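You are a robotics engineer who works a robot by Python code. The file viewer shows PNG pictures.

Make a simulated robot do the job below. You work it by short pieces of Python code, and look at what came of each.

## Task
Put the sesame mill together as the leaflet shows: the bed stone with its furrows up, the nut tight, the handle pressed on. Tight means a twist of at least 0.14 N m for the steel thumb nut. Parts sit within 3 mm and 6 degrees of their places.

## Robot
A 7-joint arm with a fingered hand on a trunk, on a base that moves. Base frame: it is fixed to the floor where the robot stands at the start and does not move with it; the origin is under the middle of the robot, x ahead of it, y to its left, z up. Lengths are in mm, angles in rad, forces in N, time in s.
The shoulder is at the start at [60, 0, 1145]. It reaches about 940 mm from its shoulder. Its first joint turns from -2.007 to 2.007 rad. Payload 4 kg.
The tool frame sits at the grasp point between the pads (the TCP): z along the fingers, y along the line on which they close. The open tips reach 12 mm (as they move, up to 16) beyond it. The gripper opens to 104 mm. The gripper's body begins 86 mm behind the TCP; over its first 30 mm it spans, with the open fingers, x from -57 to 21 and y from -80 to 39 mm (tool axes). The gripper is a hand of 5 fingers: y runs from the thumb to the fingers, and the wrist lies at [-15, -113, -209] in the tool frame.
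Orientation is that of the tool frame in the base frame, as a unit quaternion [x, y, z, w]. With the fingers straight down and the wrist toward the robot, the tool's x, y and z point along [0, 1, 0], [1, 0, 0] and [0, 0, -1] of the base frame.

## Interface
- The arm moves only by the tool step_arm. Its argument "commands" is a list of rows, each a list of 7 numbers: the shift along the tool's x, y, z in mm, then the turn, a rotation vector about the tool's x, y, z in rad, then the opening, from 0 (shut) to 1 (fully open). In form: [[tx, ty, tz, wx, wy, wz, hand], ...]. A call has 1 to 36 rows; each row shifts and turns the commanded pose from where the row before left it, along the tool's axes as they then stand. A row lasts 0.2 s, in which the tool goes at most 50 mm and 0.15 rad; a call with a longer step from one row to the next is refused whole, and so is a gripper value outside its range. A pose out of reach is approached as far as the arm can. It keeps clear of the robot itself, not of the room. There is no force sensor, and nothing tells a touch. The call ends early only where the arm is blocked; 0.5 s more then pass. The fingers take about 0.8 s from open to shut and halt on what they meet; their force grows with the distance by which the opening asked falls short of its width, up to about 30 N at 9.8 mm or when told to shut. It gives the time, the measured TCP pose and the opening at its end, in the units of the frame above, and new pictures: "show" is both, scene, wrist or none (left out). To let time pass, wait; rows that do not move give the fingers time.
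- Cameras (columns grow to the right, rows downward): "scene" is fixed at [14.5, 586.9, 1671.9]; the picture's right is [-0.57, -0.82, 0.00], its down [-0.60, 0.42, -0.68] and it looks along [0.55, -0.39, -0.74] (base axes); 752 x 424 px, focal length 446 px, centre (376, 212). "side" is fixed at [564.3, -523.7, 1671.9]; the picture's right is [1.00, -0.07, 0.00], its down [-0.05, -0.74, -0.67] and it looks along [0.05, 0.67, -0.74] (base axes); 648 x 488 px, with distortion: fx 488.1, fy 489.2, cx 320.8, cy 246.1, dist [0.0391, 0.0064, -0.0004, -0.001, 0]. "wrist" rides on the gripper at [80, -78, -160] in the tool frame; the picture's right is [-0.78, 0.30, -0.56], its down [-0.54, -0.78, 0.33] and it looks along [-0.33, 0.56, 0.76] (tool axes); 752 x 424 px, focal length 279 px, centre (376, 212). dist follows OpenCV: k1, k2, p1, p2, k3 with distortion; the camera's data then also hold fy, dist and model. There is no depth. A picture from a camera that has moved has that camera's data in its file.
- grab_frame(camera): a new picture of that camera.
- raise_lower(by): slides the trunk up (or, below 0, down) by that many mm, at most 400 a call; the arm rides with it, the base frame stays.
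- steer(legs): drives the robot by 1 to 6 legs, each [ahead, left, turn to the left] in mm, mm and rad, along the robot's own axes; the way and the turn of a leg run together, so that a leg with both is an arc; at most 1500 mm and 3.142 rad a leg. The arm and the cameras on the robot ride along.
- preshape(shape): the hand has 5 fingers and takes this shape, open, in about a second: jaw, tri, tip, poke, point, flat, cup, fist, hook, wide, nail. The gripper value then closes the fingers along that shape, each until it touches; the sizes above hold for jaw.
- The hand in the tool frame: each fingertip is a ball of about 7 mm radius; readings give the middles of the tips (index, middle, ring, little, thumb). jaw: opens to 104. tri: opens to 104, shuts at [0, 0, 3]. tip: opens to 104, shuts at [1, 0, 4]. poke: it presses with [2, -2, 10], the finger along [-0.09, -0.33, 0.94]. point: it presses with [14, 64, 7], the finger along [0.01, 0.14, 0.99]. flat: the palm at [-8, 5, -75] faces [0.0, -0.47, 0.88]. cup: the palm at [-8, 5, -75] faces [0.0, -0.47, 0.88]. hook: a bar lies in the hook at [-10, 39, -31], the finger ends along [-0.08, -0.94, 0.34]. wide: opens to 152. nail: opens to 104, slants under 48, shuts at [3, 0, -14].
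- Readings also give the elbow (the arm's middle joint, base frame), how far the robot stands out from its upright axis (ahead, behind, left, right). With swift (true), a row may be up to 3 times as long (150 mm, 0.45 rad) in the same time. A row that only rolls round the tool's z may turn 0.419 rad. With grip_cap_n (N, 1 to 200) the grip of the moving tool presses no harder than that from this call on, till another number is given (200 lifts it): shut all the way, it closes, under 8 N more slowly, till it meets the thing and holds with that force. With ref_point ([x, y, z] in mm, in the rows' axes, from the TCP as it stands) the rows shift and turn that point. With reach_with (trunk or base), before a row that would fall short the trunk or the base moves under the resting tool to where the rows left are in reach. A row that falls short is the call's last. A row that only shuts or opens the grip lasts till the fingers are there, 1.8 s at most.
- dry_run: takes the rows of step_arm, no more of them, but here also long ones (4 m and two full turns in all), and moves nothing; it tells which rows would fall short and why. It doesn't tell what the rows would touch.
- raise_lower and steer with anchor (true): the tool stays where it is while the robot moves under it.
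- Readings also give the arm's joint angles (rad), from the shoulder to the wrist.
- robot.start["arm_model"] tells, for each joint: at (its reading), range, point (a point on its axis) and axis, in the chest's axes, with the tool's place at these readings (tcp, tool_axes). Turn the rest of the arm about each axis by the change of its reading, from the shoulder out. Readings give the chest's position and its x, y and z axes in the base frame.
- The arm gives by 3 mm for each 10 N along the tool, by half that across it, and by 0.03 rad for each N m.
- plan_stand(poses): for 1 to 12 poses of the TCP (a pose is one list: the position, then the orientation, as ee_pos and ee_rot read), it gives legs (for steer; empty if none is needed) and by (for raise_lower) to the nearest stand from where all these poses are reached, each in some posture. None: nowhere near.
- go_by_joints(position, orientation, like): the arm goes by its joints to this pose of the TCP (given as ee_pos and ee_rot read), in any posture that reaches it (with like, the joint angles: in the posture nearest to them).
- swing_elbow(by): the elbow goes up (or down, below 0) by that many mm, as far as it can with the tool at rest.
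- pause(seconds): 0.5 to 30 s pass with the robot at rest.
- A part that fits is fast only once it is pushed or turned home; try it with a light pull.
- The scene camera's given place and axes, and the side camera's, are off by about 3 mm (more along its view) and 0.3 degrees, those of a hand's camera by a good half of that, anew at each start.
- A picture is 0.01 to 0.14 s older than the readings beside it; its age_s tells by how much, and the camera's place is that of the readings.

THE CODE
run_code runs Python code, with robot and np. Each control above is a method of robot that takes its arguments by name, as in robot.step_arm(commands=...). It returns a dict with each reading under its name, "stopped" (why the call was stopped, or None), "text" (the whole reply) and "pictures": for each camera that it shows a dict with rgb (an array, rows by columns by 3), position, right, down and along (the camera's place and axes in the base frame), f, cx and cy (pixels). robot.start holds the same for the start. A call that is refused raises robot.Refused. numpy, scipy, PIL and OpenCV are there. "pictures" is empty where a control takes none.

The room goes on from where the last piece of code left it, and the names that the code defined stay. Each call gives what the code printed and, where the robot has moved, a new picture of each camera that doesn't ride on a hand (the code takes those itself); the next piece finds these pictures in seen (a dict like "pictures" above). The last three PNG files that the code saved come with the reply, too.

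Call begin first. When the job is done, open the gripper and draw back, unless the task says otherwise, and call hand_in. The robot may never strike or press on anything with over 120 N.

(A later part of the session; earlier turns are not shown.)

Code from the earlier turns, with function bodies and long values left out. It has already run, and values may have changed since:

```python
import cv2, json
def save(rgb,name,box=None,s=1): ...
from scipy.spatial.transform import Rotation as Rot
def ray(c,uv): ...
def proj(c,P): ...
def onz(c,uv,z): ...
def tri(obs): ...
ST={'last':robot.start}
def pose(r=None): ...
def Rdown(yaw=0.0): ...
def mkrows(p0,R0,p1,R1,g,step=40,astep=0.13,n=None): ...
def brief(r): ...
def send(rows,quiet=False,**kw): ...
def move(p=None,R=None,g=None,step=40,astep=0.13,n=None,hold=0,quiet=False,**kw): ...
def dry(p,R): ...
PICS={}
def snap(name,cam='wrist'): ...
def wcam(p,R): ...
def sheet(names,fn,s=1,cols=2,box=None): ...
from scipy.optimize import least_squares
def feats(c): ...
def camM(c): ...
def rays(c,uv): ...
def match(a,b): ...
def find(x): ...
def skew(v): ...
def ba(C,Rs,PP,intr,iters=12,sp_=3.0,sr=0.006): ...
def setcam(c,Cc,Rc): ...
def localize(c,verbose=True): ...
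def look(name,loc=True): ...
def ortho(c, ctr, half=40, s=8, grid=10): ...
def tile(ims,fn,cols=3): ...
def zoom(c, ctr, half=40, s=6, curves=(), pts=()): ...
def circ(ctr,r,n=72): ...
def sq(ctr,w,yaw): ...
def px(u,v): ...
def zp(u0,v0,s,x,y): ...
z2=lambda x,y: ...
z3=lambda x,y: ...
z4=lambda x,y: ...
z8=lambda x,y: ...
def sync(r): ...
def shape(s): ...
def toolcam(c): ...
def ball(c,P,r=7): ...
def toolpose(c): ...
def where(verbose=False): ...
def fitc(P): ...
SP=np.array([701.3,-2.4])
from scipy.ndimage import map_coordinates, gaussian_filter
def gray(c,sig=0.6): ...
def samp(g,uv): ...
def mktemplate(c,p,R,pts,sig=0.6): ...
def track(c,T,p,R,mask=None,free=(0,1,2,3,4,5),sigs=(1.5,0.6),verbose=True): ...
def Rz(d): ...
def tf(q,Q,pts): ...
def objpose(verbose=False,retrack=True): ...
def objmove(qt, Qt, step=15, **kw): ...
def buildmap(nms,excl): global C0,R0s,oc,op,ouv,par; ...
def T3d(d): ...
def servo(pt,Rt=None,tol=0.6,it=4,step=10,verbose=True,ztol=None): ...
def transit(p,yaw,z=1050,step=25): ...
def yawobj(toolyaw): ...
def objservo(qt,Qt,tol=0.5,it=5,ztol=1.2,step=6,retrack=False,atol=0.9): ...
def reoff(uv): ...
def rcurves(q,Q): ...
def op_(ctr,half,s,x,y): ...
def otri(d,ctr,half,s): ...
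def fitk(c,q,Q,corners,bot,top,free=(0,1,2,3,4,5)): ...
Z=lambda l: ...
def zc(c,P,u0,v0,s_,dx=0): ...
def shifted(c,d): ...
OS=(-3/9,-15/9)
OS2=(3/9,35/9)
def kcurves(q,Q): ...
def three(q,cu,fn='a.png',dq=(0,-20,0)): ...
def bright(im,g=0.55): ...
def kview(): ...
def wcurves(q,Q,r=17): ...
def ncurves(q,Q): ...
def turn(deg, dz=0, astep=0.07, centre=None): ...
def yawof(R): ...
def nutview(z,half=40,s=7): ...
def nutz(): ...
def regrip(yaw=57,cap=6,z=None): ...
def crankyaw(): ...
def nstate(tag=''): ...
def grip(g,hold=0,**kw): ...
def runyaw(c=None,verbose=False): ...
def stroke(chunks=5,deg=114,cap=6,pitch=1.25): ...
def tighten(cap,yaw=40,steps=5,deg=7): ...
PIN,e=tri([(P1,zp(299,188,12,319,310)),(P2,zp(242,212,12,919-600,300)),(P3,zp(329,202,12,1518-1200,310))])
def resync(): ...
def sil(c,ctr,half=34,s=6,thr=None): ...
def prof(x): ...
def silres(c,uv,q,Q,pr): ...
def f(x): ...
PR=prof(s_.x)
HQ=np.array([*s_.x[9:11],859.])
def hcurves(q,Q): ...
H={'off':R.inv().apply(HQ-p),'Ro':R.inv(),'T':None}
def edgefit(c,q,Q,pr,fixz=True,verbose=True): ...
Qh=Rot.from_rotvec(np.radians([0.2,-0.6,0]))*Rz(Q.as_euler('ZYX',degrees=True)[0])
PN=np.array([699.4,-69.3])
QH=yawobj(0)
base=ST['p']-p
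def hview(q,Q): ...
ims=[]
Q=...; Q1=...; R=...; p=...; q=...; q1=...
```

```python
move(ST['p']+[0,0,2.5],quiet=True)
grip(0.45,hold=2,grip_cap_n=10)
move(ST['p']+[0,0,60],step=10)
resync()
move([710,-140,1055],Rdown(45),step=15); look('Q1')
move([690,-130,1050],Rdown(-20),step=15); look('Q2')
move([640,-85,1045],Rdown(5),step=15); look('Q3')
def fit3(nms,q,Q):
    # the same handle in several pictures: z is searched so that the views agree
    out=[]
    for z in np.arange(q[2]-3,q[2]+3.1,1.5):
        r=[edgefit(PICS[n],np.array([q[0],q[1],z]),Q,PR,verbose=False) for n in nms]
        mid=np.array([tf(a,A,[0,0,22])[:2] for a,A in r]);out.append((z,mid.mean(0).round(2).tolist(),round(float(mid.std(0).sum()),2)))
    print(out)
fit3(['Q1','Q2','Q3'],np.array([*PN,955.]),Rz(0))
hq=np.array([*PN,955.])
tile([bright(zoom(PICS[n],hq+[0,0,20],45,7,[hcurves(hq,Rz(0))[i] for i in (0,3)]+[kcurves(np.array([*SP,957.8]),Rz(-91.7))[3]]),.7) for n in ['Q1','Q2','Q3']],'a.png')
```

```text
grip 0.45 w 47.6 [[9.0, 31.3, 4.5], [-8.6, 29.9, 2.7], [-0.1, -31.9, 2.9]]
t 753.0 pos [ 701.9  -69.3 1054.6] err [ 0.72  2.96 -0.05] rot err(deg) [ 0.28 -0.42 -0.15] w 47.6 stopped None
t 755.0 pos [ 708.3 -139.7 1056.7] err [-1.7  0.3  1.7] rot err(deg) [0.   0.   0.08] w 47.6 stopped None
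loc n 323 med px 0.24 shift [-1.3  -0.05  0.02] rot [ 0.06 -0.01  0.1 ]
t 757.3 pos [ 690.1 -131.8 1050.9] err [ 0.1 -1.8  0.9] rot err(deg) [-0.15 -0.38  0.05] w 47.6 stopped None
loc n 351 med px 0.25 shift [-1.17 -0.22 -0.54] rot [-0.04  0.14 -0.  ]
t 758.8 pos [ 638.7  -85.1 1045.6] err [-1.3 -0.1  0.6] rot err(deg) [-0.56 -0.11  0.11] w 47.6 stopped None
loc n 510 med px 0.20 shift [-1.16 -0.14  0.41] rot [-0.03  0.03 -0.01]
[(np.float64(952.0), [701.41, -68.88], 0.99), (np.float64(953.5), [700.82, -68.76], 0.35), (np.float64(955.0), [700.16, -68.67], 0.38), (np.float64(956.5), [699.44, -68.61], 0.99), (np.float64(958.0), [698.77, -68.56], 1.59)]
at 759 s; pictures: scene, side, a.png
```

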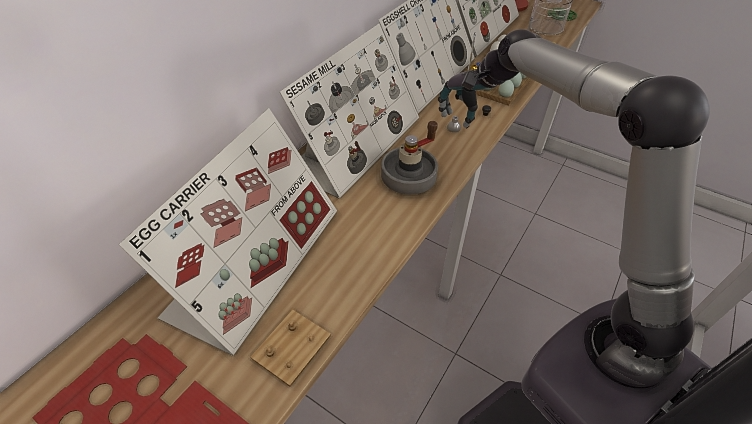

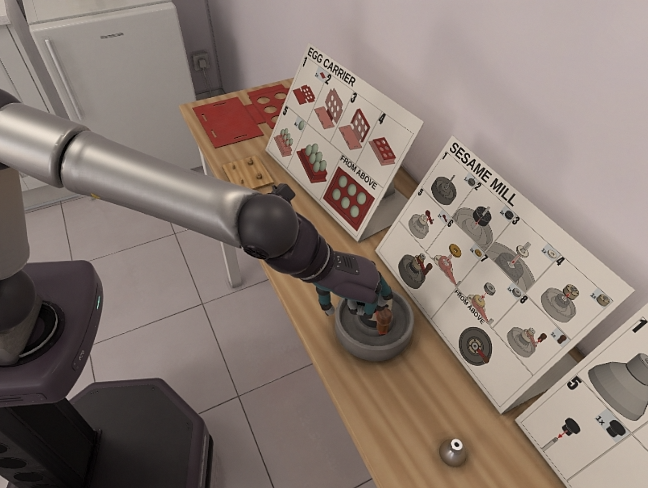

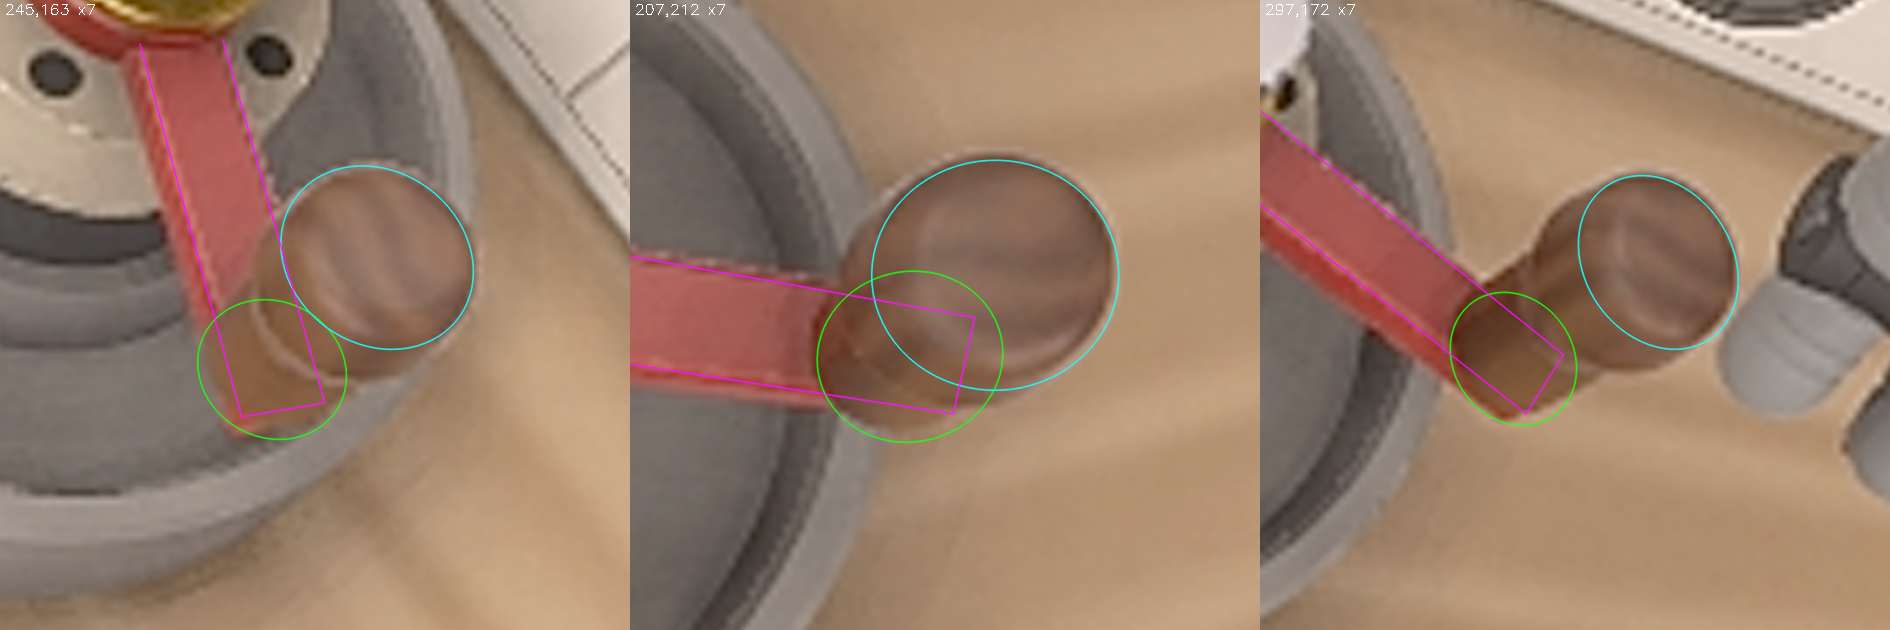

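```python
PN=np.array([699.8,-68.9]);HZ=954.5
def pulltest(cap=4,lift=6):
    hq=np.array([*PN,HZ]);R=Rdown(0)
    move([PN[0]+1.5,PN[1],1040],R,step=12,quiet=True)
    servo([PN[0]+1.5,PN[1],1020],R,tol=0.9,verbose=False)
    servo([PN[0]+1.5,PN[1],HZ+38],R,tol=0.7,step=6,verbose=False)
    grip(0,hold=3,grip_cap_n=cap);p0,R0_=where();b0=ST['p']-p0
    v=lambda:bright(zoom(ST['c'],hq+[0,0,20],42,7,[hcurves(hq,Rz(0))[i] for i in (0,3)]),.7)
    ims=[v()];edgefit(ST['c'],hq,Rz(0),PR)
    for k in range(2):
        move(ST['p']+[0,0,lift/2],n=2,hold=1,quiet=True);p,R=where();print('tool moved',p-p0,'lag',ST['p']-p-b0,np.array(ST['last']['fingertips'])[[0,1,4]].tolist());edgefit(ST['c'],hq,Rz(0),PR);ims.append(v())
    return ims
grip(0.42)
ims=pulltest();tile(ims,'a.png',3)
```

```text
grip 0.42 w 44.5 [[9.1, 28.7, 3.7], [-7.5, 28.7, 3.2], [-0.1, -30.5, 2.6]]
grip 0.00 w 18.5 [[9.0, 14.9, 4.4], [-9.4, 15.7, 3.7], [0.4, -19.1, 3.3]]
edgefit [700.05 -68.52 954.5 ] tilt [-0.83 -1.42] n 108 res 0.11 grow -0.09
tool moved [ 0.8  -0.    1.84] lag [-0.8   0.    1.16] [[8.5, 15.3, 4.3], [-8.7, 15.4, 2.7], [-0.3, -19.7, 3.0]]
edgefit [701.08 -69.53 954.5 ] tilt [-0.46 -0.34] n 107 res 0.13 grow 0.01
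tool moved [-0.07  0.46  4.55] lag [ 0.07 -0.46  1.45] [[8.5, 15.3, 4.3], [-8.7, 15.4, 2.7], [1.5, -18.6, 2.9]]
edgefit [701.15 -70.83 954.5 ] tilt [-0.    0.94] n 101 res 0.13 grow 0.17
at 769 s; pictures: scene, side, a.png
```

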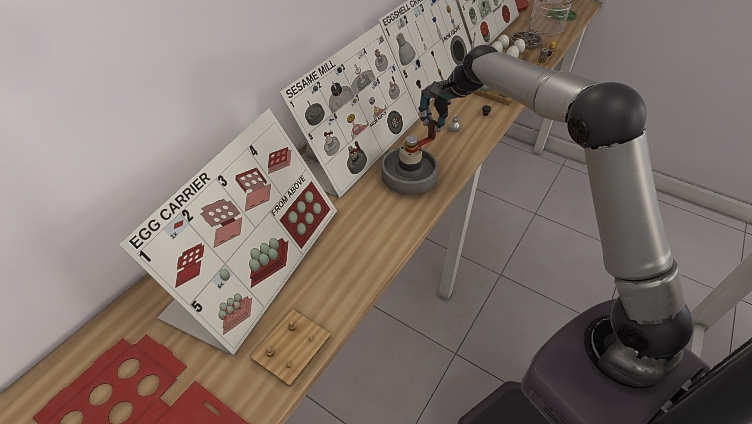

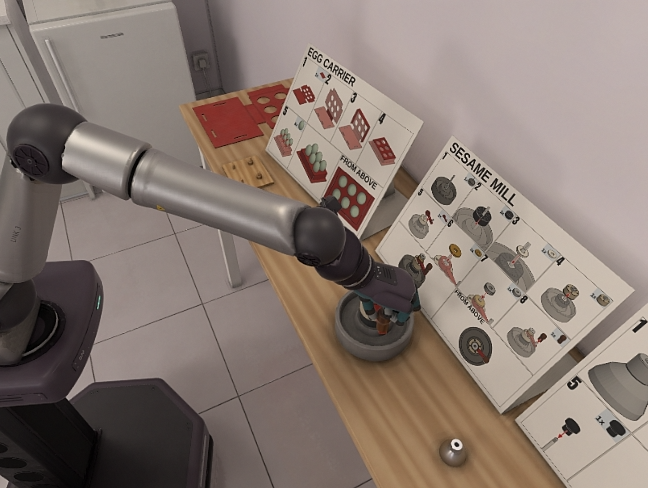

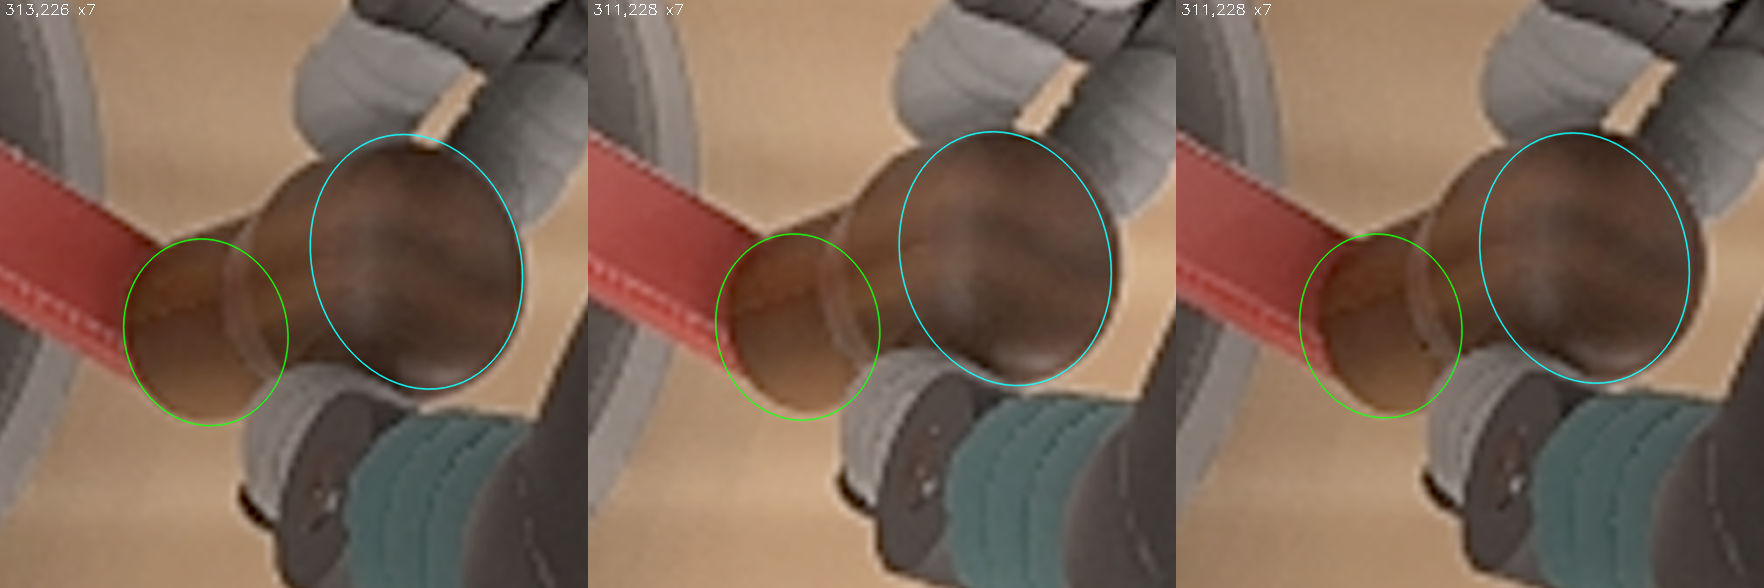

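```python
move(ST['p']+[0,0,-6.5],step=3,quiet=True)
grip(0.45,hold=2)
move(ST['p']+[0,0,70],step=10)
shape('poke')
PT=np.array([2,-2,10.]);FD=np.array([-0.09,-0.33,0.94]);FD/=np.linalg.norm(FD)
BALL=PT-7*FD
RP=Rdown(0)*Rot.from_euler('x',-14,degrees=True);print(RP.apply(FD),BALL)
def pokeat(z): return np.array([*PN,z+7])-RP.apply(BALL)
move(pokeat(1040),RP,step=12)
p,R=servo(pokeat(1012),RP,tol=0.6);print(ST['last']['fingertips'])
c=ST['c'];hq=np.array([*PN,HZ]);bc=p+R.apply(ST['last']['fingertips'][0])
s=snap('s','side');s2=snap('s2','scene')
tile([bright(zoom(c,hq+[0,0,40],45,7,[hcurves(hq,Rz(0))[i] for i in (0,3)]+[ball(c,bc)]),.7),zoom(shifted(s,OS),hq+[0,0,45],35,9),zoom(shifted(s2,OS2),hq+[0,0,45],35,9)],'a.png')
```

```text
grip 0.45 w 46.4 [[9.5, 30.2, 3.9], [-9.3, 31.0, 3.5], [0.2, -32.4, 3.3]]
t 773.7 pos [ 704.   -69.1 1061.8] err [1.4  0.   0.02] rot err(deg) [-0.41  0.24  0.16] w 46.3 stopped None
poke 0.0 [[3.2, -3.9, 2.4], [-9.1, -4.3, -45.2], [-25.8, -6.1, -50.8], [-38.6, -8.7, -57.0], [14.8, 3.9, -36.3]]
[-0.09 -0.09 -0.99] [2.63 0.31 3.42]
t 776.4 pos [ 700.5  -69.3 1049.3] err [ 1.83  2.23 -0.95] rot err(deg) [-0.2   0.03  0.3 ] w 0.0 stopped None
 servo [ 699.73  -70.8  1050.21] e [ -1.06  -0.73 -27.97] [ 0.22 -0.1  -0.4 ]
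 servo [ 698.07  -71.63 1022.17] e [0.6  0.1  0.08] [ 0.2  -0.1  -0.36]
 servo [ 698.01  -71.66 1021.96] e [0.66 0.13 0.28] [ 0.19 -0.12 -0.35]
 servo [ 698.55  -72.12 1022.19] e [0.13 0.59 0.05] [ 0.2  -0.14 -0.36]
 servo [ 699.03  -71.32 1022.24] e [-0.35 -0.21  0.  ] [ 0.19 -0.12 -0.38]
[[2.7, -0.2, 2.7], [-9.2, -3.0, -46.4], [-25.5, -6.8, -55.0], [-37.1, -9.1, -61.7], [6.4, -2.8, -40.7]]
at 779 s; pictures: scene, side, a.png
```

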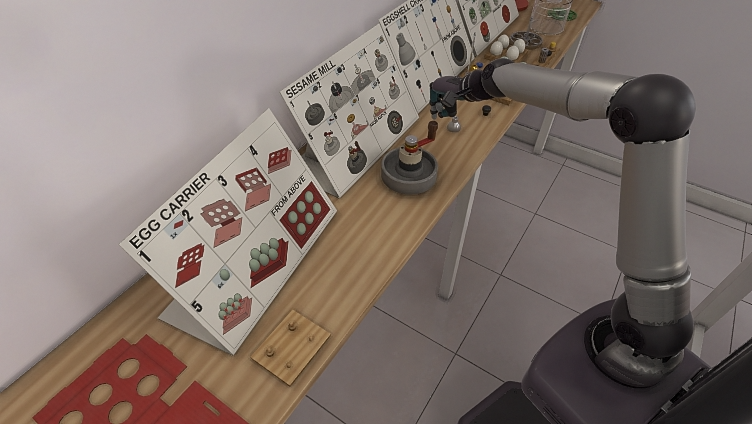

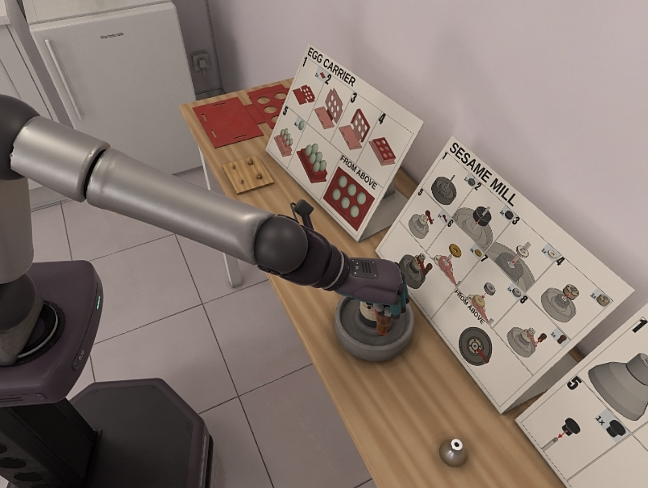

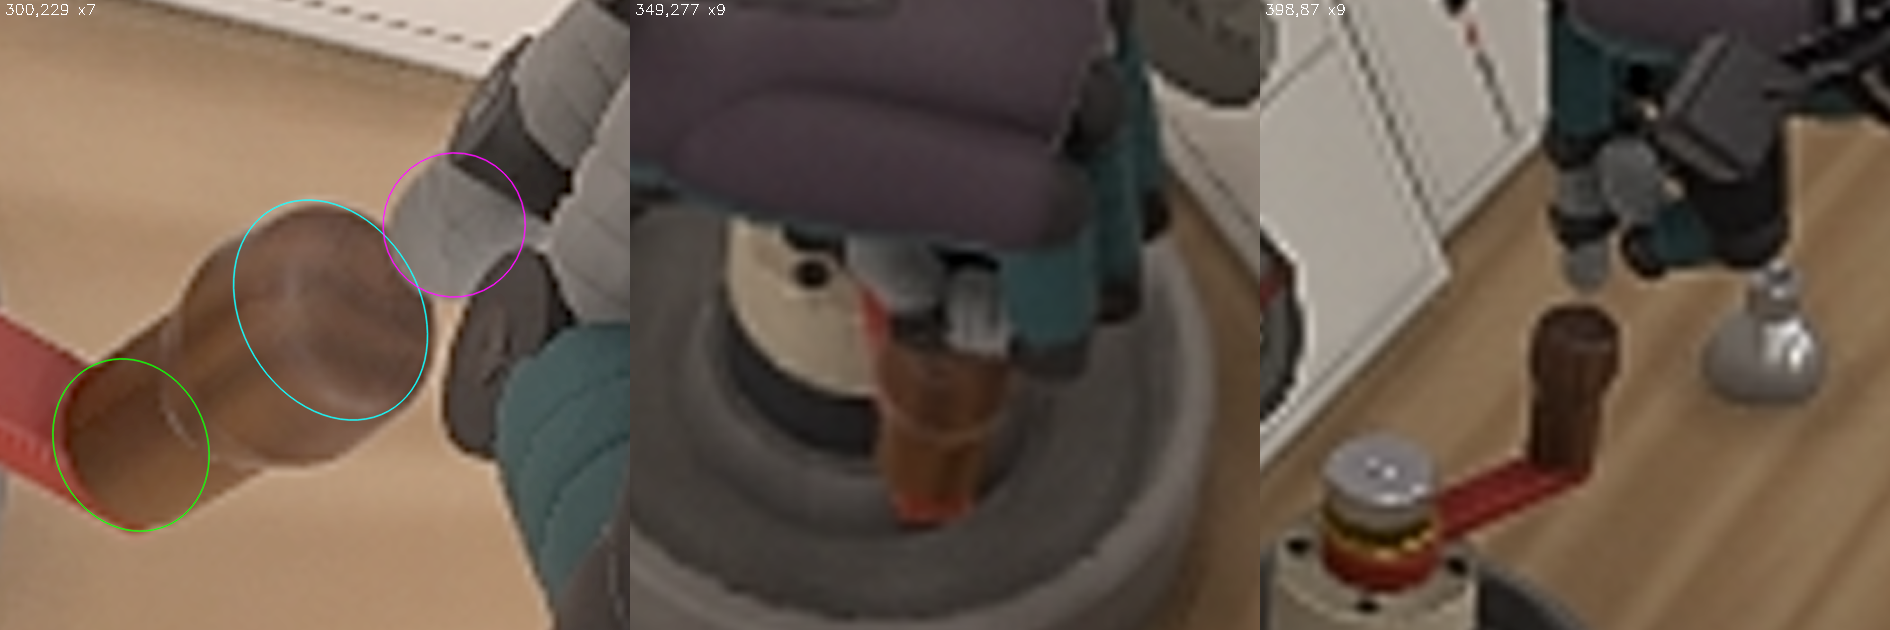

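```python
move(ST['p']+[0,0,-8],step=4,quiet=True);p,R=where();b0=ST['p']-p;Rb=R*ST['R'].inv()
def pview(): return bright(zoom(ST['c'],hq+[0,0,20],42,6,[hcurves(hq,Rz(0))[i] for i in (0,3)]+[kcurves(np.array([*SP,957.8]),Rz(-91.7))[3]]),.7)
def pstate():
    p,R=where();tip=np.array(ST['last']['fingertips'][0]);bc=p+R.apply(tip);d=ST['p']-p-b0
    print('tip bottom',bc-[0,0,7],'lag',d,'rot',np.degrees((R*ST['R'].inv()*Rb.inv()).as_rotvec()),'tip',tip);return bc,d
ims=[pview()];pstate()
for k in range(9):
    move(ST['p']+[0,0,-2],hold=1,quiet=True);bc,d=pstate();ims.append(pview())
    if d[2]<-7.5 or np.hypot(*(bc[:2]-PN))>5: break
tile([ims[0],ims[len(ims)//2],ims[-2],ims[-1]],'a.png',4)
```

```text
tip bottom [ 699.47  -68.82 1005.96] lag [-0.03  0.01  0.02] rot [-0.  0. -0.] tip [ 2.7 -0.2  2.7]
tip bottom [ 699.94  -69.23 1004.23] lag [-0.5   0.41 -0.26] rot [-0.06  0.01  0.01] tip [ 2.7 -0.2  2.7]
tip bottom [ 699.03  -69.66 1001.21] lag [0.41 0.84 0.77] rot [-0.05 -0.    0.01] tip [ 2.7 -0.2  2.7]
tip bottom [698.75 -71.27 999.46] lag [0.09 1.35 0.47] rot [-0.04  0.02  0.  ] tip [ 1.6 -0.8  2.6]
tip bottom [700.42 -70.97 999.42] lag [ 0.03  1.45 -0.89] rot [-0.07 -0.13 -0.07] tip [2.  0.9 2.4]
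tip bottom [701.02 -70.66 999.09] lag [-0.56  1.14 -2.55] rot [-0.03 -0.27 -0.09] tip [2.  0.9 2.4]
tip bottom [701.44 -70.81 998.77] lag [-0.98  1.3  -4.22] rot [-0.03 -0.4  -0.09] tip [2.  0.9 2.4]
tip bottom [700.81 -70.99 998.45] lag [-0.34  1.47 -5.91] rot [ 0.  -0.6 -0.1] tip [2.  0.9 2.4]
tip bottom [701.13 -71.08 998.76] lag [-0.66  1.57 -8.22] rot [-0.04 -0.65 -0.13] tip [2.  0.9 2.4]
at 784 s; pictures: scene, side
```

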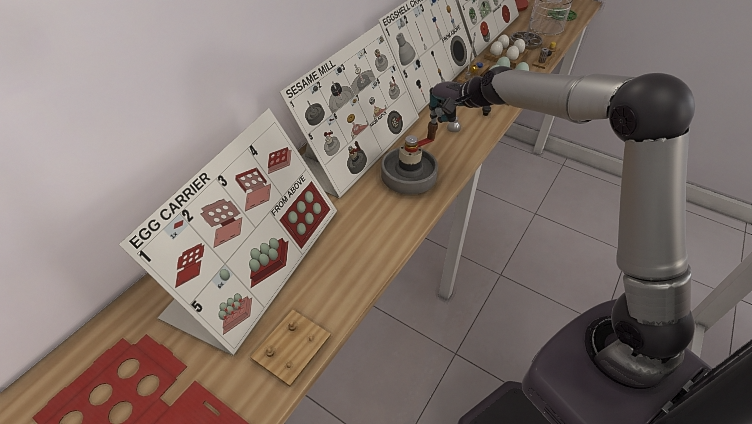

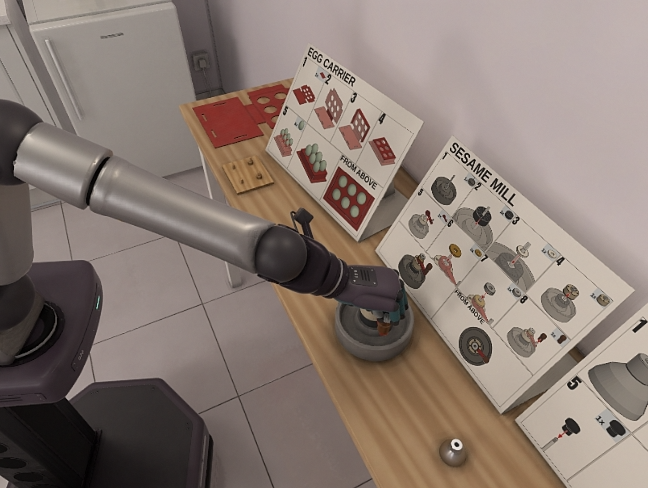

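View /workdir/runs/start0/a.png

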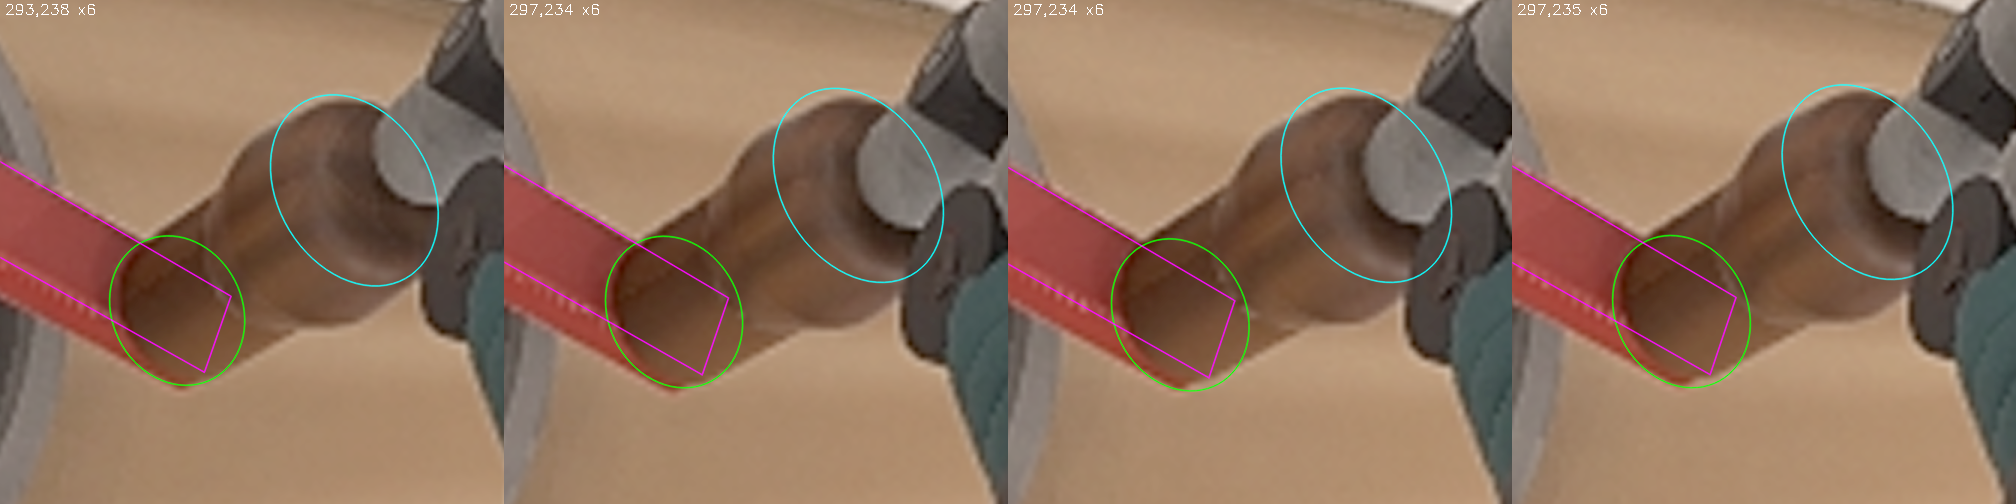

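```python
ims=[pview()]
for k in range(3):
    move(ST['p']+[0,0,-1.5],hold=2,quiet=True);bc,d=pstate();ims.append(pview())
    if d[2]<-12 or np.hypot(*(bc[:2]-PN))>5: break
move(ST['p']+[0,0,25],step=3,quiet=True);pstate();ims.append(pview())
tile([ims[0],ims[-2],ims[-1]],'a.png',3)
```

```text
tip bottom [700.82 -71.37 998.69] lag [-0.35  1.86 -9.64] rot [ 0.01 -0.87 -0.15] tip [2.  0.9 2.4]
tip bottom [699.16 -71.96 995.97] lag [-0.23  1.84 -9.96] rot [-0.01 -0.9  -0.2 ] tip [ 1.4 -1.   3.5]
tip bottom [698.58 -71.67 997.45] lag [ -0.57   2.05 -11.43] rot [-0.01 -1.   -0.23] tip [ 1.9 -1.5  1.8]
tip bottom [ 699.79  -69.7  1009.78] lag [ 0.06  1.08 -0.13] rot [-0.02 -0.02 -0.02] tip [2.9 0.  3.6]
at 789 s; pictures: scene, side, a.png
```

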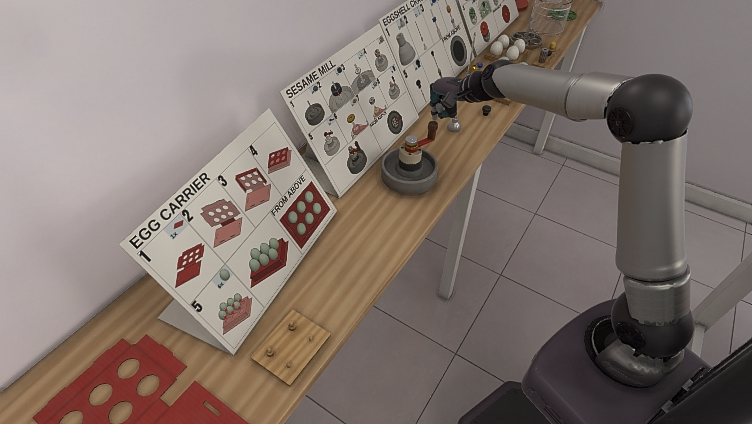

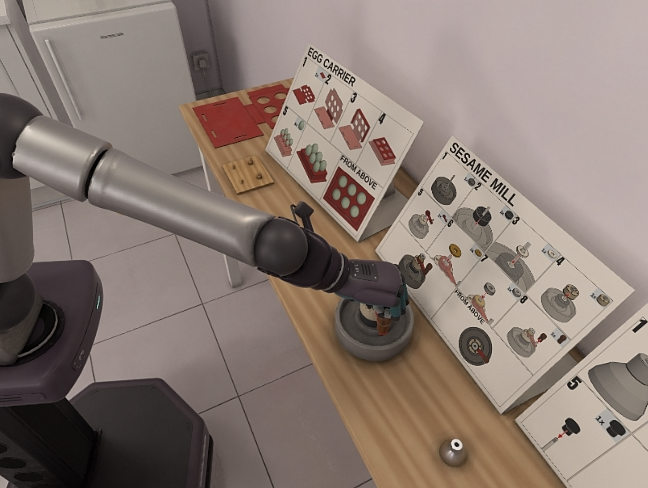

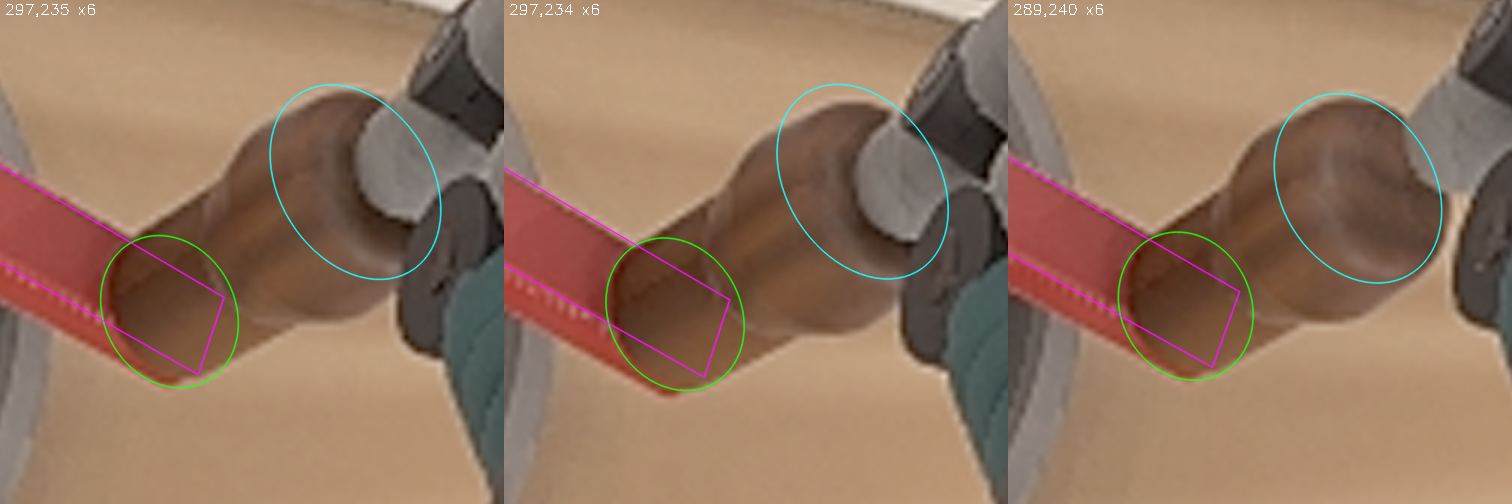

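```python
move(ST['p']+[0,0,45],step=10,quiet=True)
move(R=Rdown(0),quiet=True)
shape('tri');grip(0.42);resync()
ims=pulltest(lift=7);tile(ims,'a.png',3)
```

```text
tri 96.0 [[8.2, 54.4, 5.5], [-8.5, 51.9, 3.5], [-25.5, -6.8, -55.0], [-36.9, -8.3, -61.5], [-0.6, -55.9, 2.8]]
grip 0.42 w 44.7 [[9.3, 27.6, 4.0], [-8.7, 28.2, 4.3], [-0.2, -30.3, 3.4]]
grip 0.00 w 18.0 [[8.5, 13.2, 4.2], [-9.1, 16.1, 5.1], [-1.2, -20.2, 3.1]]
edgefit [699.15 -69.47 954.5 ] tilt [-1.41 -1.19] n 107 res 0.13 grow -0.05
tool moved [-0.03  0.15  2.52] lag [ 0.03 -0.15  0.98] [[8.7, 13.8, 4.0], [-9.1, 16.1, 5.1], [-1.2, -20.2, 3.1]]
edgefit [699.68 -70.35 954.5 ] tilt [-1.24  0.06] n 105 res 0.15 grow 0.13
tool moved [-0.45 -0.4   6.07] lag [0.45 0.4  0.93] [[8.7, 13.8, 4.0], [-9.1, 15.2, 4.2], [-0.2, -19.1, 3.2]]
edgefit [699.66 -70.45 954.5 ] tilt [-0.55  0.27] n 104 res 0.15 grow 0.11
at 803 s; pictures: scene, side, a.png
```

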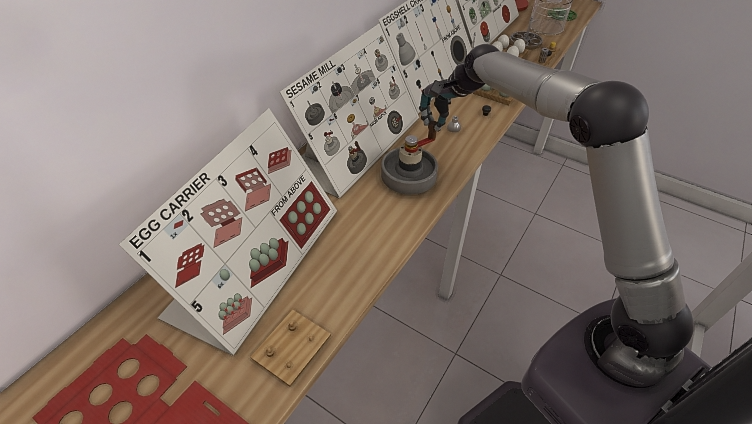

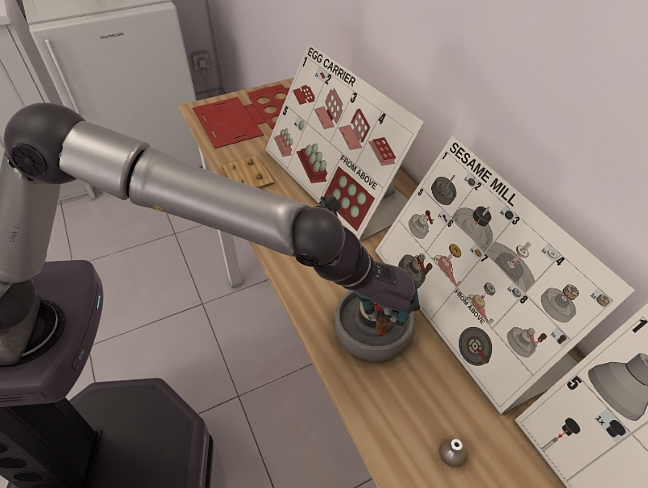

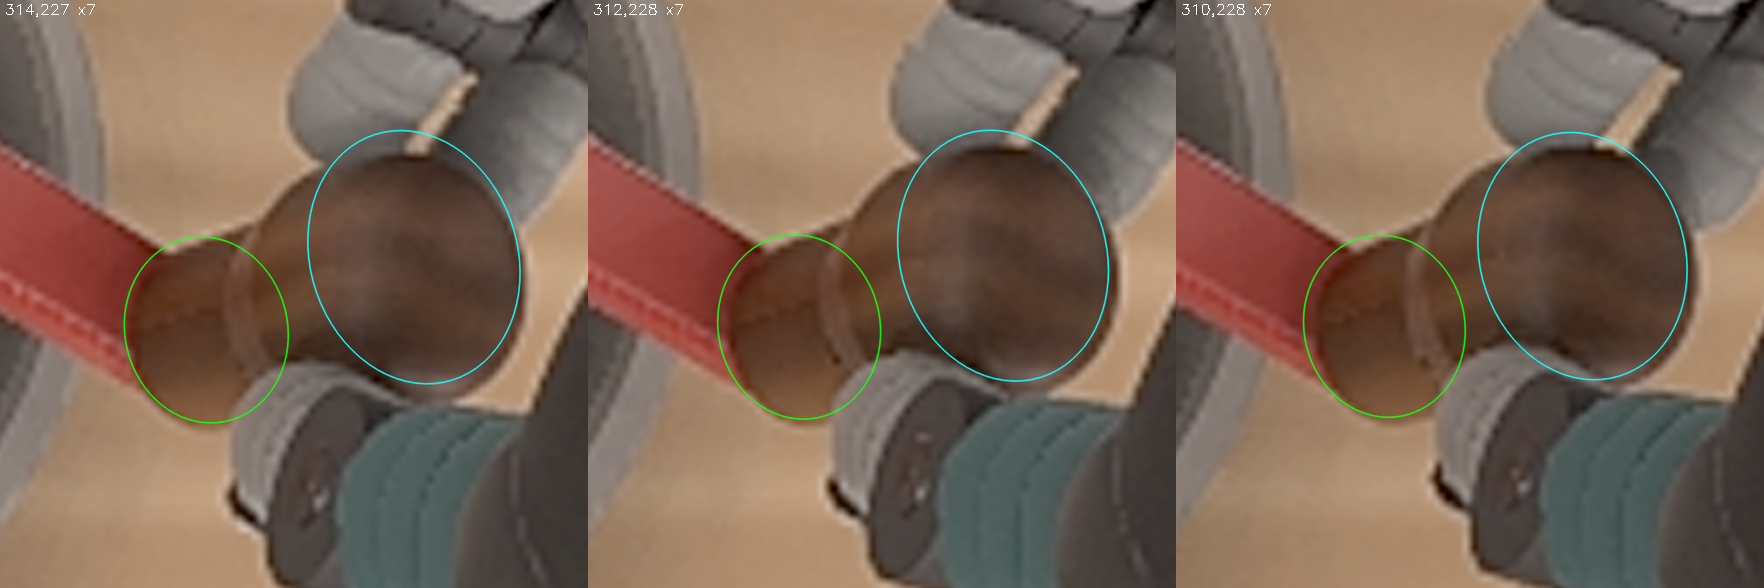

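```python
hq=np.array([*PN,HZ])
ims=[]
for k in range(4):
    move(ST['p']+[0,0,2.5],n=2,hold=1,quiet=True);p,R=where();print(p,ST['last']['width'],np.array(ST['last']['fingertips'])[[0,1,4]].tolist());edgefit(ST['c'],hq,Rz(0),PR);ims.append(pview())
    if ST['last']['width']<14: break
tile(ims,'b.png',3 if len(ims)<4 else 2)
```

```text
[ 701.07  -68.   1003.2 ] 16.9 [[9.4, 13.2, 3.8], [-9.3, 14.2, 3.9], [-0.7, -17.6, 2.6]]
edgefit [700.29 -70.66 954.5 ] tilt [-0.52  0.57] n 100 res 0.14 grow 0.13
[ 701.7   -69.11 1006.07] 16.0 [[9.9, 8.5, 3.3], [-9.1, 12.0, 2.9], [-0.6, -13.6, 1.2]]
edgefit [699.39 -69.8  954.5 ] tilt [-1.11 -1.34] n 88 res 0.12 grow -0.03
[ 700.98  -68.64 1008.74] 10.9 [[8.0, 6.9, 4.4], [-8.6, 10.7, 2.7], [-0.5, -12.3, 1.9]]
edgefit [698.19 -69.66 954.5 ] tilt [-0.98 -0.7 ] n 84 res 0.10 grow -0.03
at 807 s; pictures: scene, side, b.png
```

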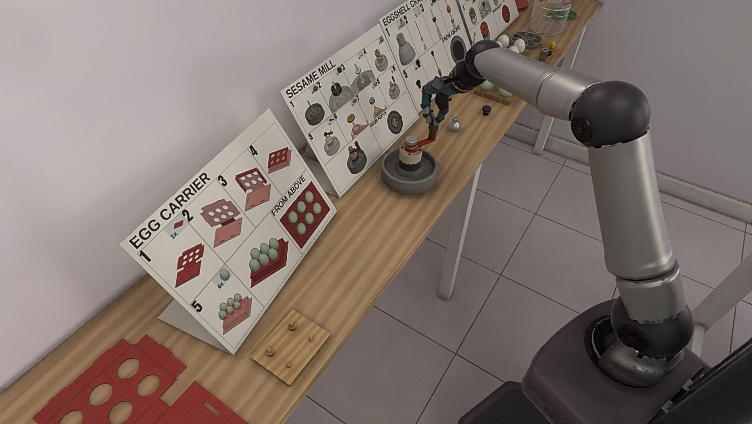

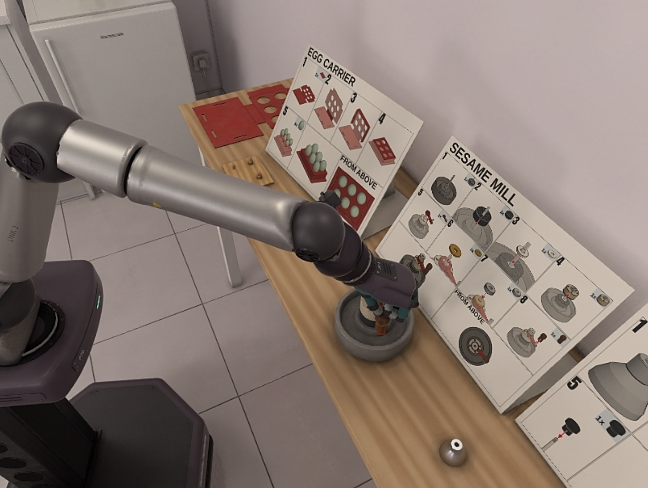

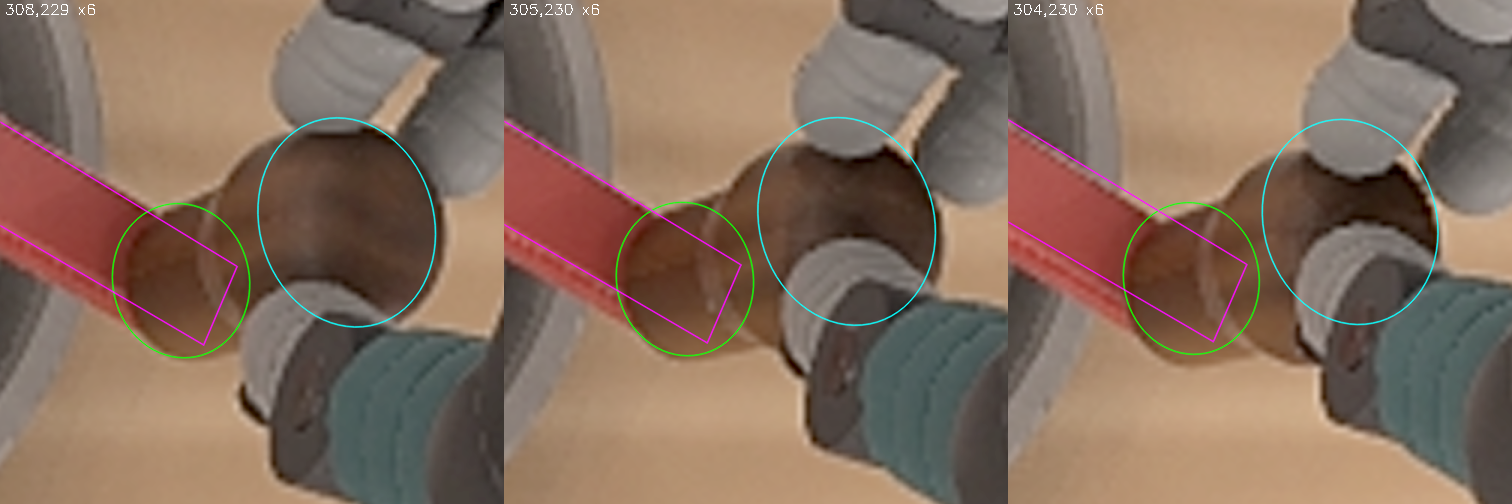

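```python
print(ST['p'], ST['R'])
r=grip(0.45,hold=2)
r=move(ST['p']+np.array([0,0,70.]),step=10)
print(ST['p'])
```

```text
[ 700.82  -69.11 1008.05] Rotation.from_matrix(array([[-0.,  1., -0.],
                            [ 1., -0., -0.],
                            [-0., -0., -1.]]))
grip 0.45 w 45.6 [[8.4, 29.9, 3.2], [-8.7, 31.3, 3.8], [-0.2, -31.7, 3.1]]
t 810.3 pos [ 701.2  -68.5 1077.6] err [ 0.38  0.61 -0.45] rot err(deg) [ 0.32 -0.16  0.08] w 45.6 stopped None
[ 700.82  -69.11 1078.05]
at 810 s; pictures: scene, side
```

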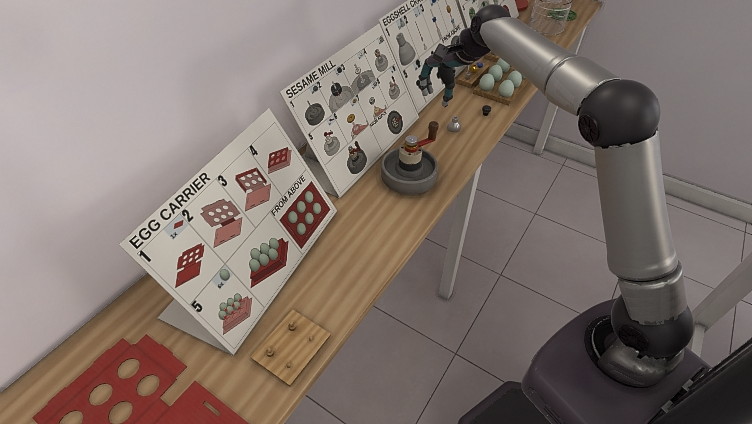

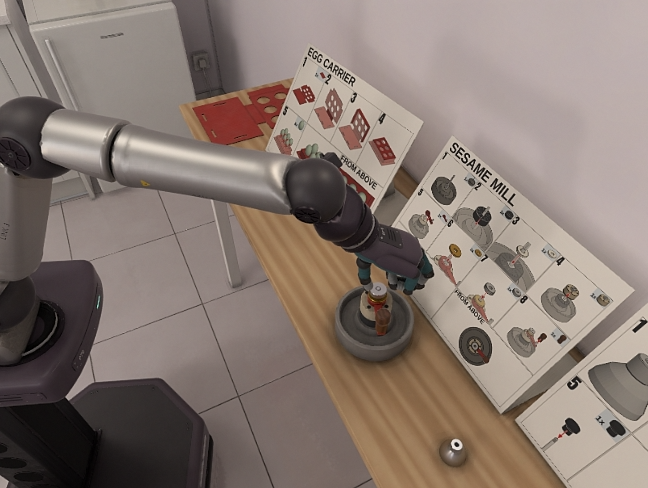

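```python
r=move(np.array([640,-66,1100.]),step=20)
c0=robot.grab_frame(camera='wrist')['pictures']['wrist']
r=move(np.array([540,-60,1100.]),step=20)
r=grip(1.0,hold=2)
from PIL import Image
cw=robot.grab_frame(camera='wrist')['pictures']['wrist']
cs=robot.grab_frame(camera='side')['pictures']['side']
cc=robot.grab_frame(camera='scene')['pictures']['scene']
Image.fromarray(np.vstack([c0['rgb'],cw['rgb']]).astype(np.uint8)).save('a.png')
a=Image.fromarray(cs['rgb'].astype(np.uint8)).crop((310,250,440,380)).resize((780,780),Image.LANCZOS)
b=Image.fromarray(cc['rgb'].astype(np.uint8)).crop((360,105,460,205)).resize((780,780),Image.LANCZOS)
Image.fromarray(np.hstack([np.array(a),np.array(b)])).save('b.png')
```

```text
t 811.5 pos [ 641.1  -63.  1100.9] err [1.1 3.  0.9] rot err(deg) [ 0.32 -0.16  0.08] w 45.6 stopped None
t 813.4 pos [ 541.6  -59.5 1099.1] err [ 1.6  0.5 -0.9] rot err(deg) [ 0.32 -0.16  0.08] w 45.6 stopped None
grip 1.00 w 97.6 [[9.3, 57.2, 2.9], [-8.4, 59.8, 3.5], [0.2, -59.1, 0.6]]
at 819 s; pictures: scene, side, a.png, b.png
```

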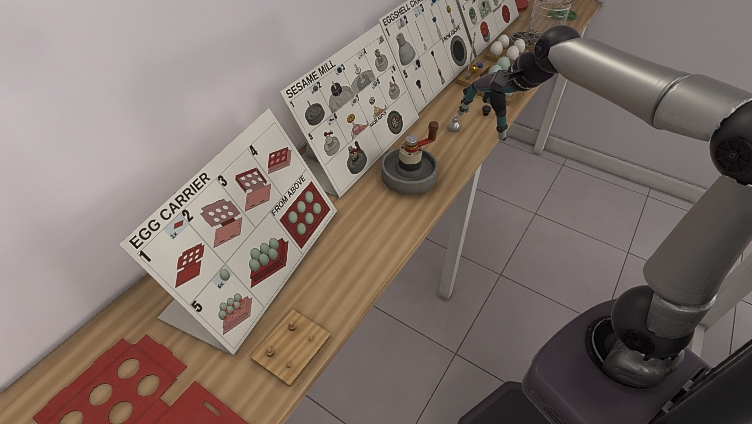

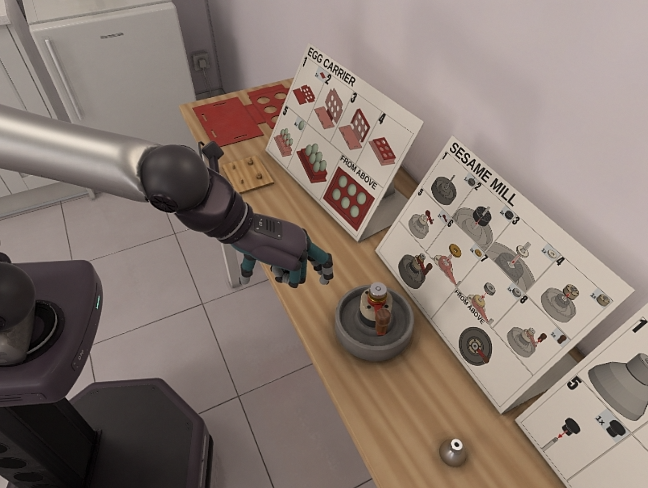

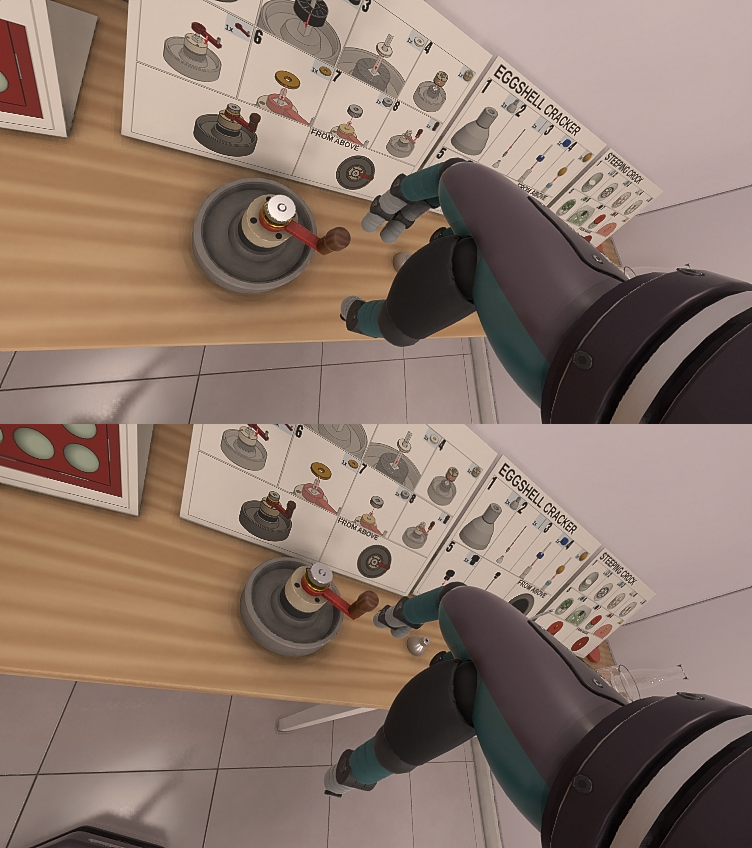

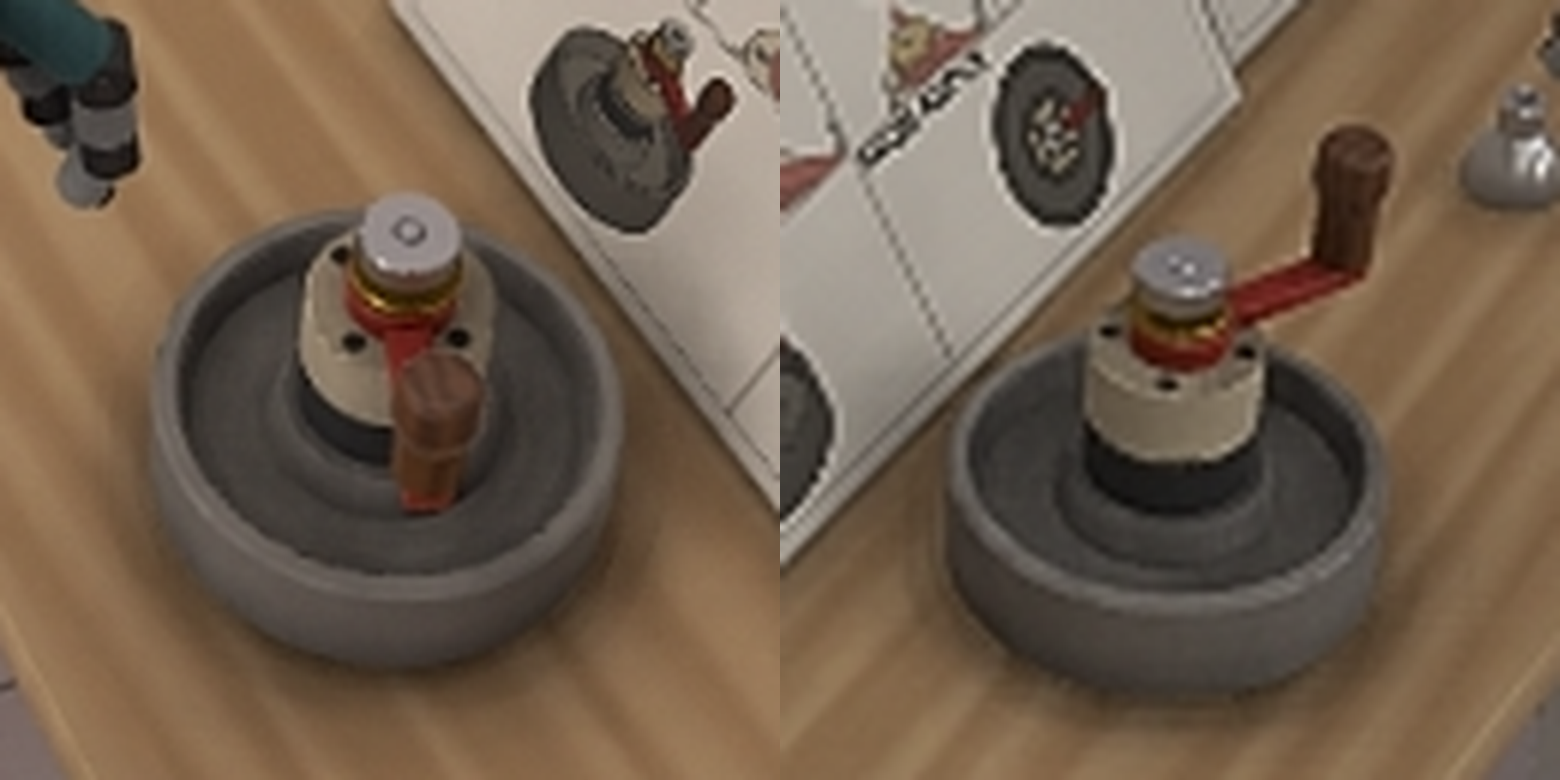

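Request:
hand_in()

```text
Handed in.
```

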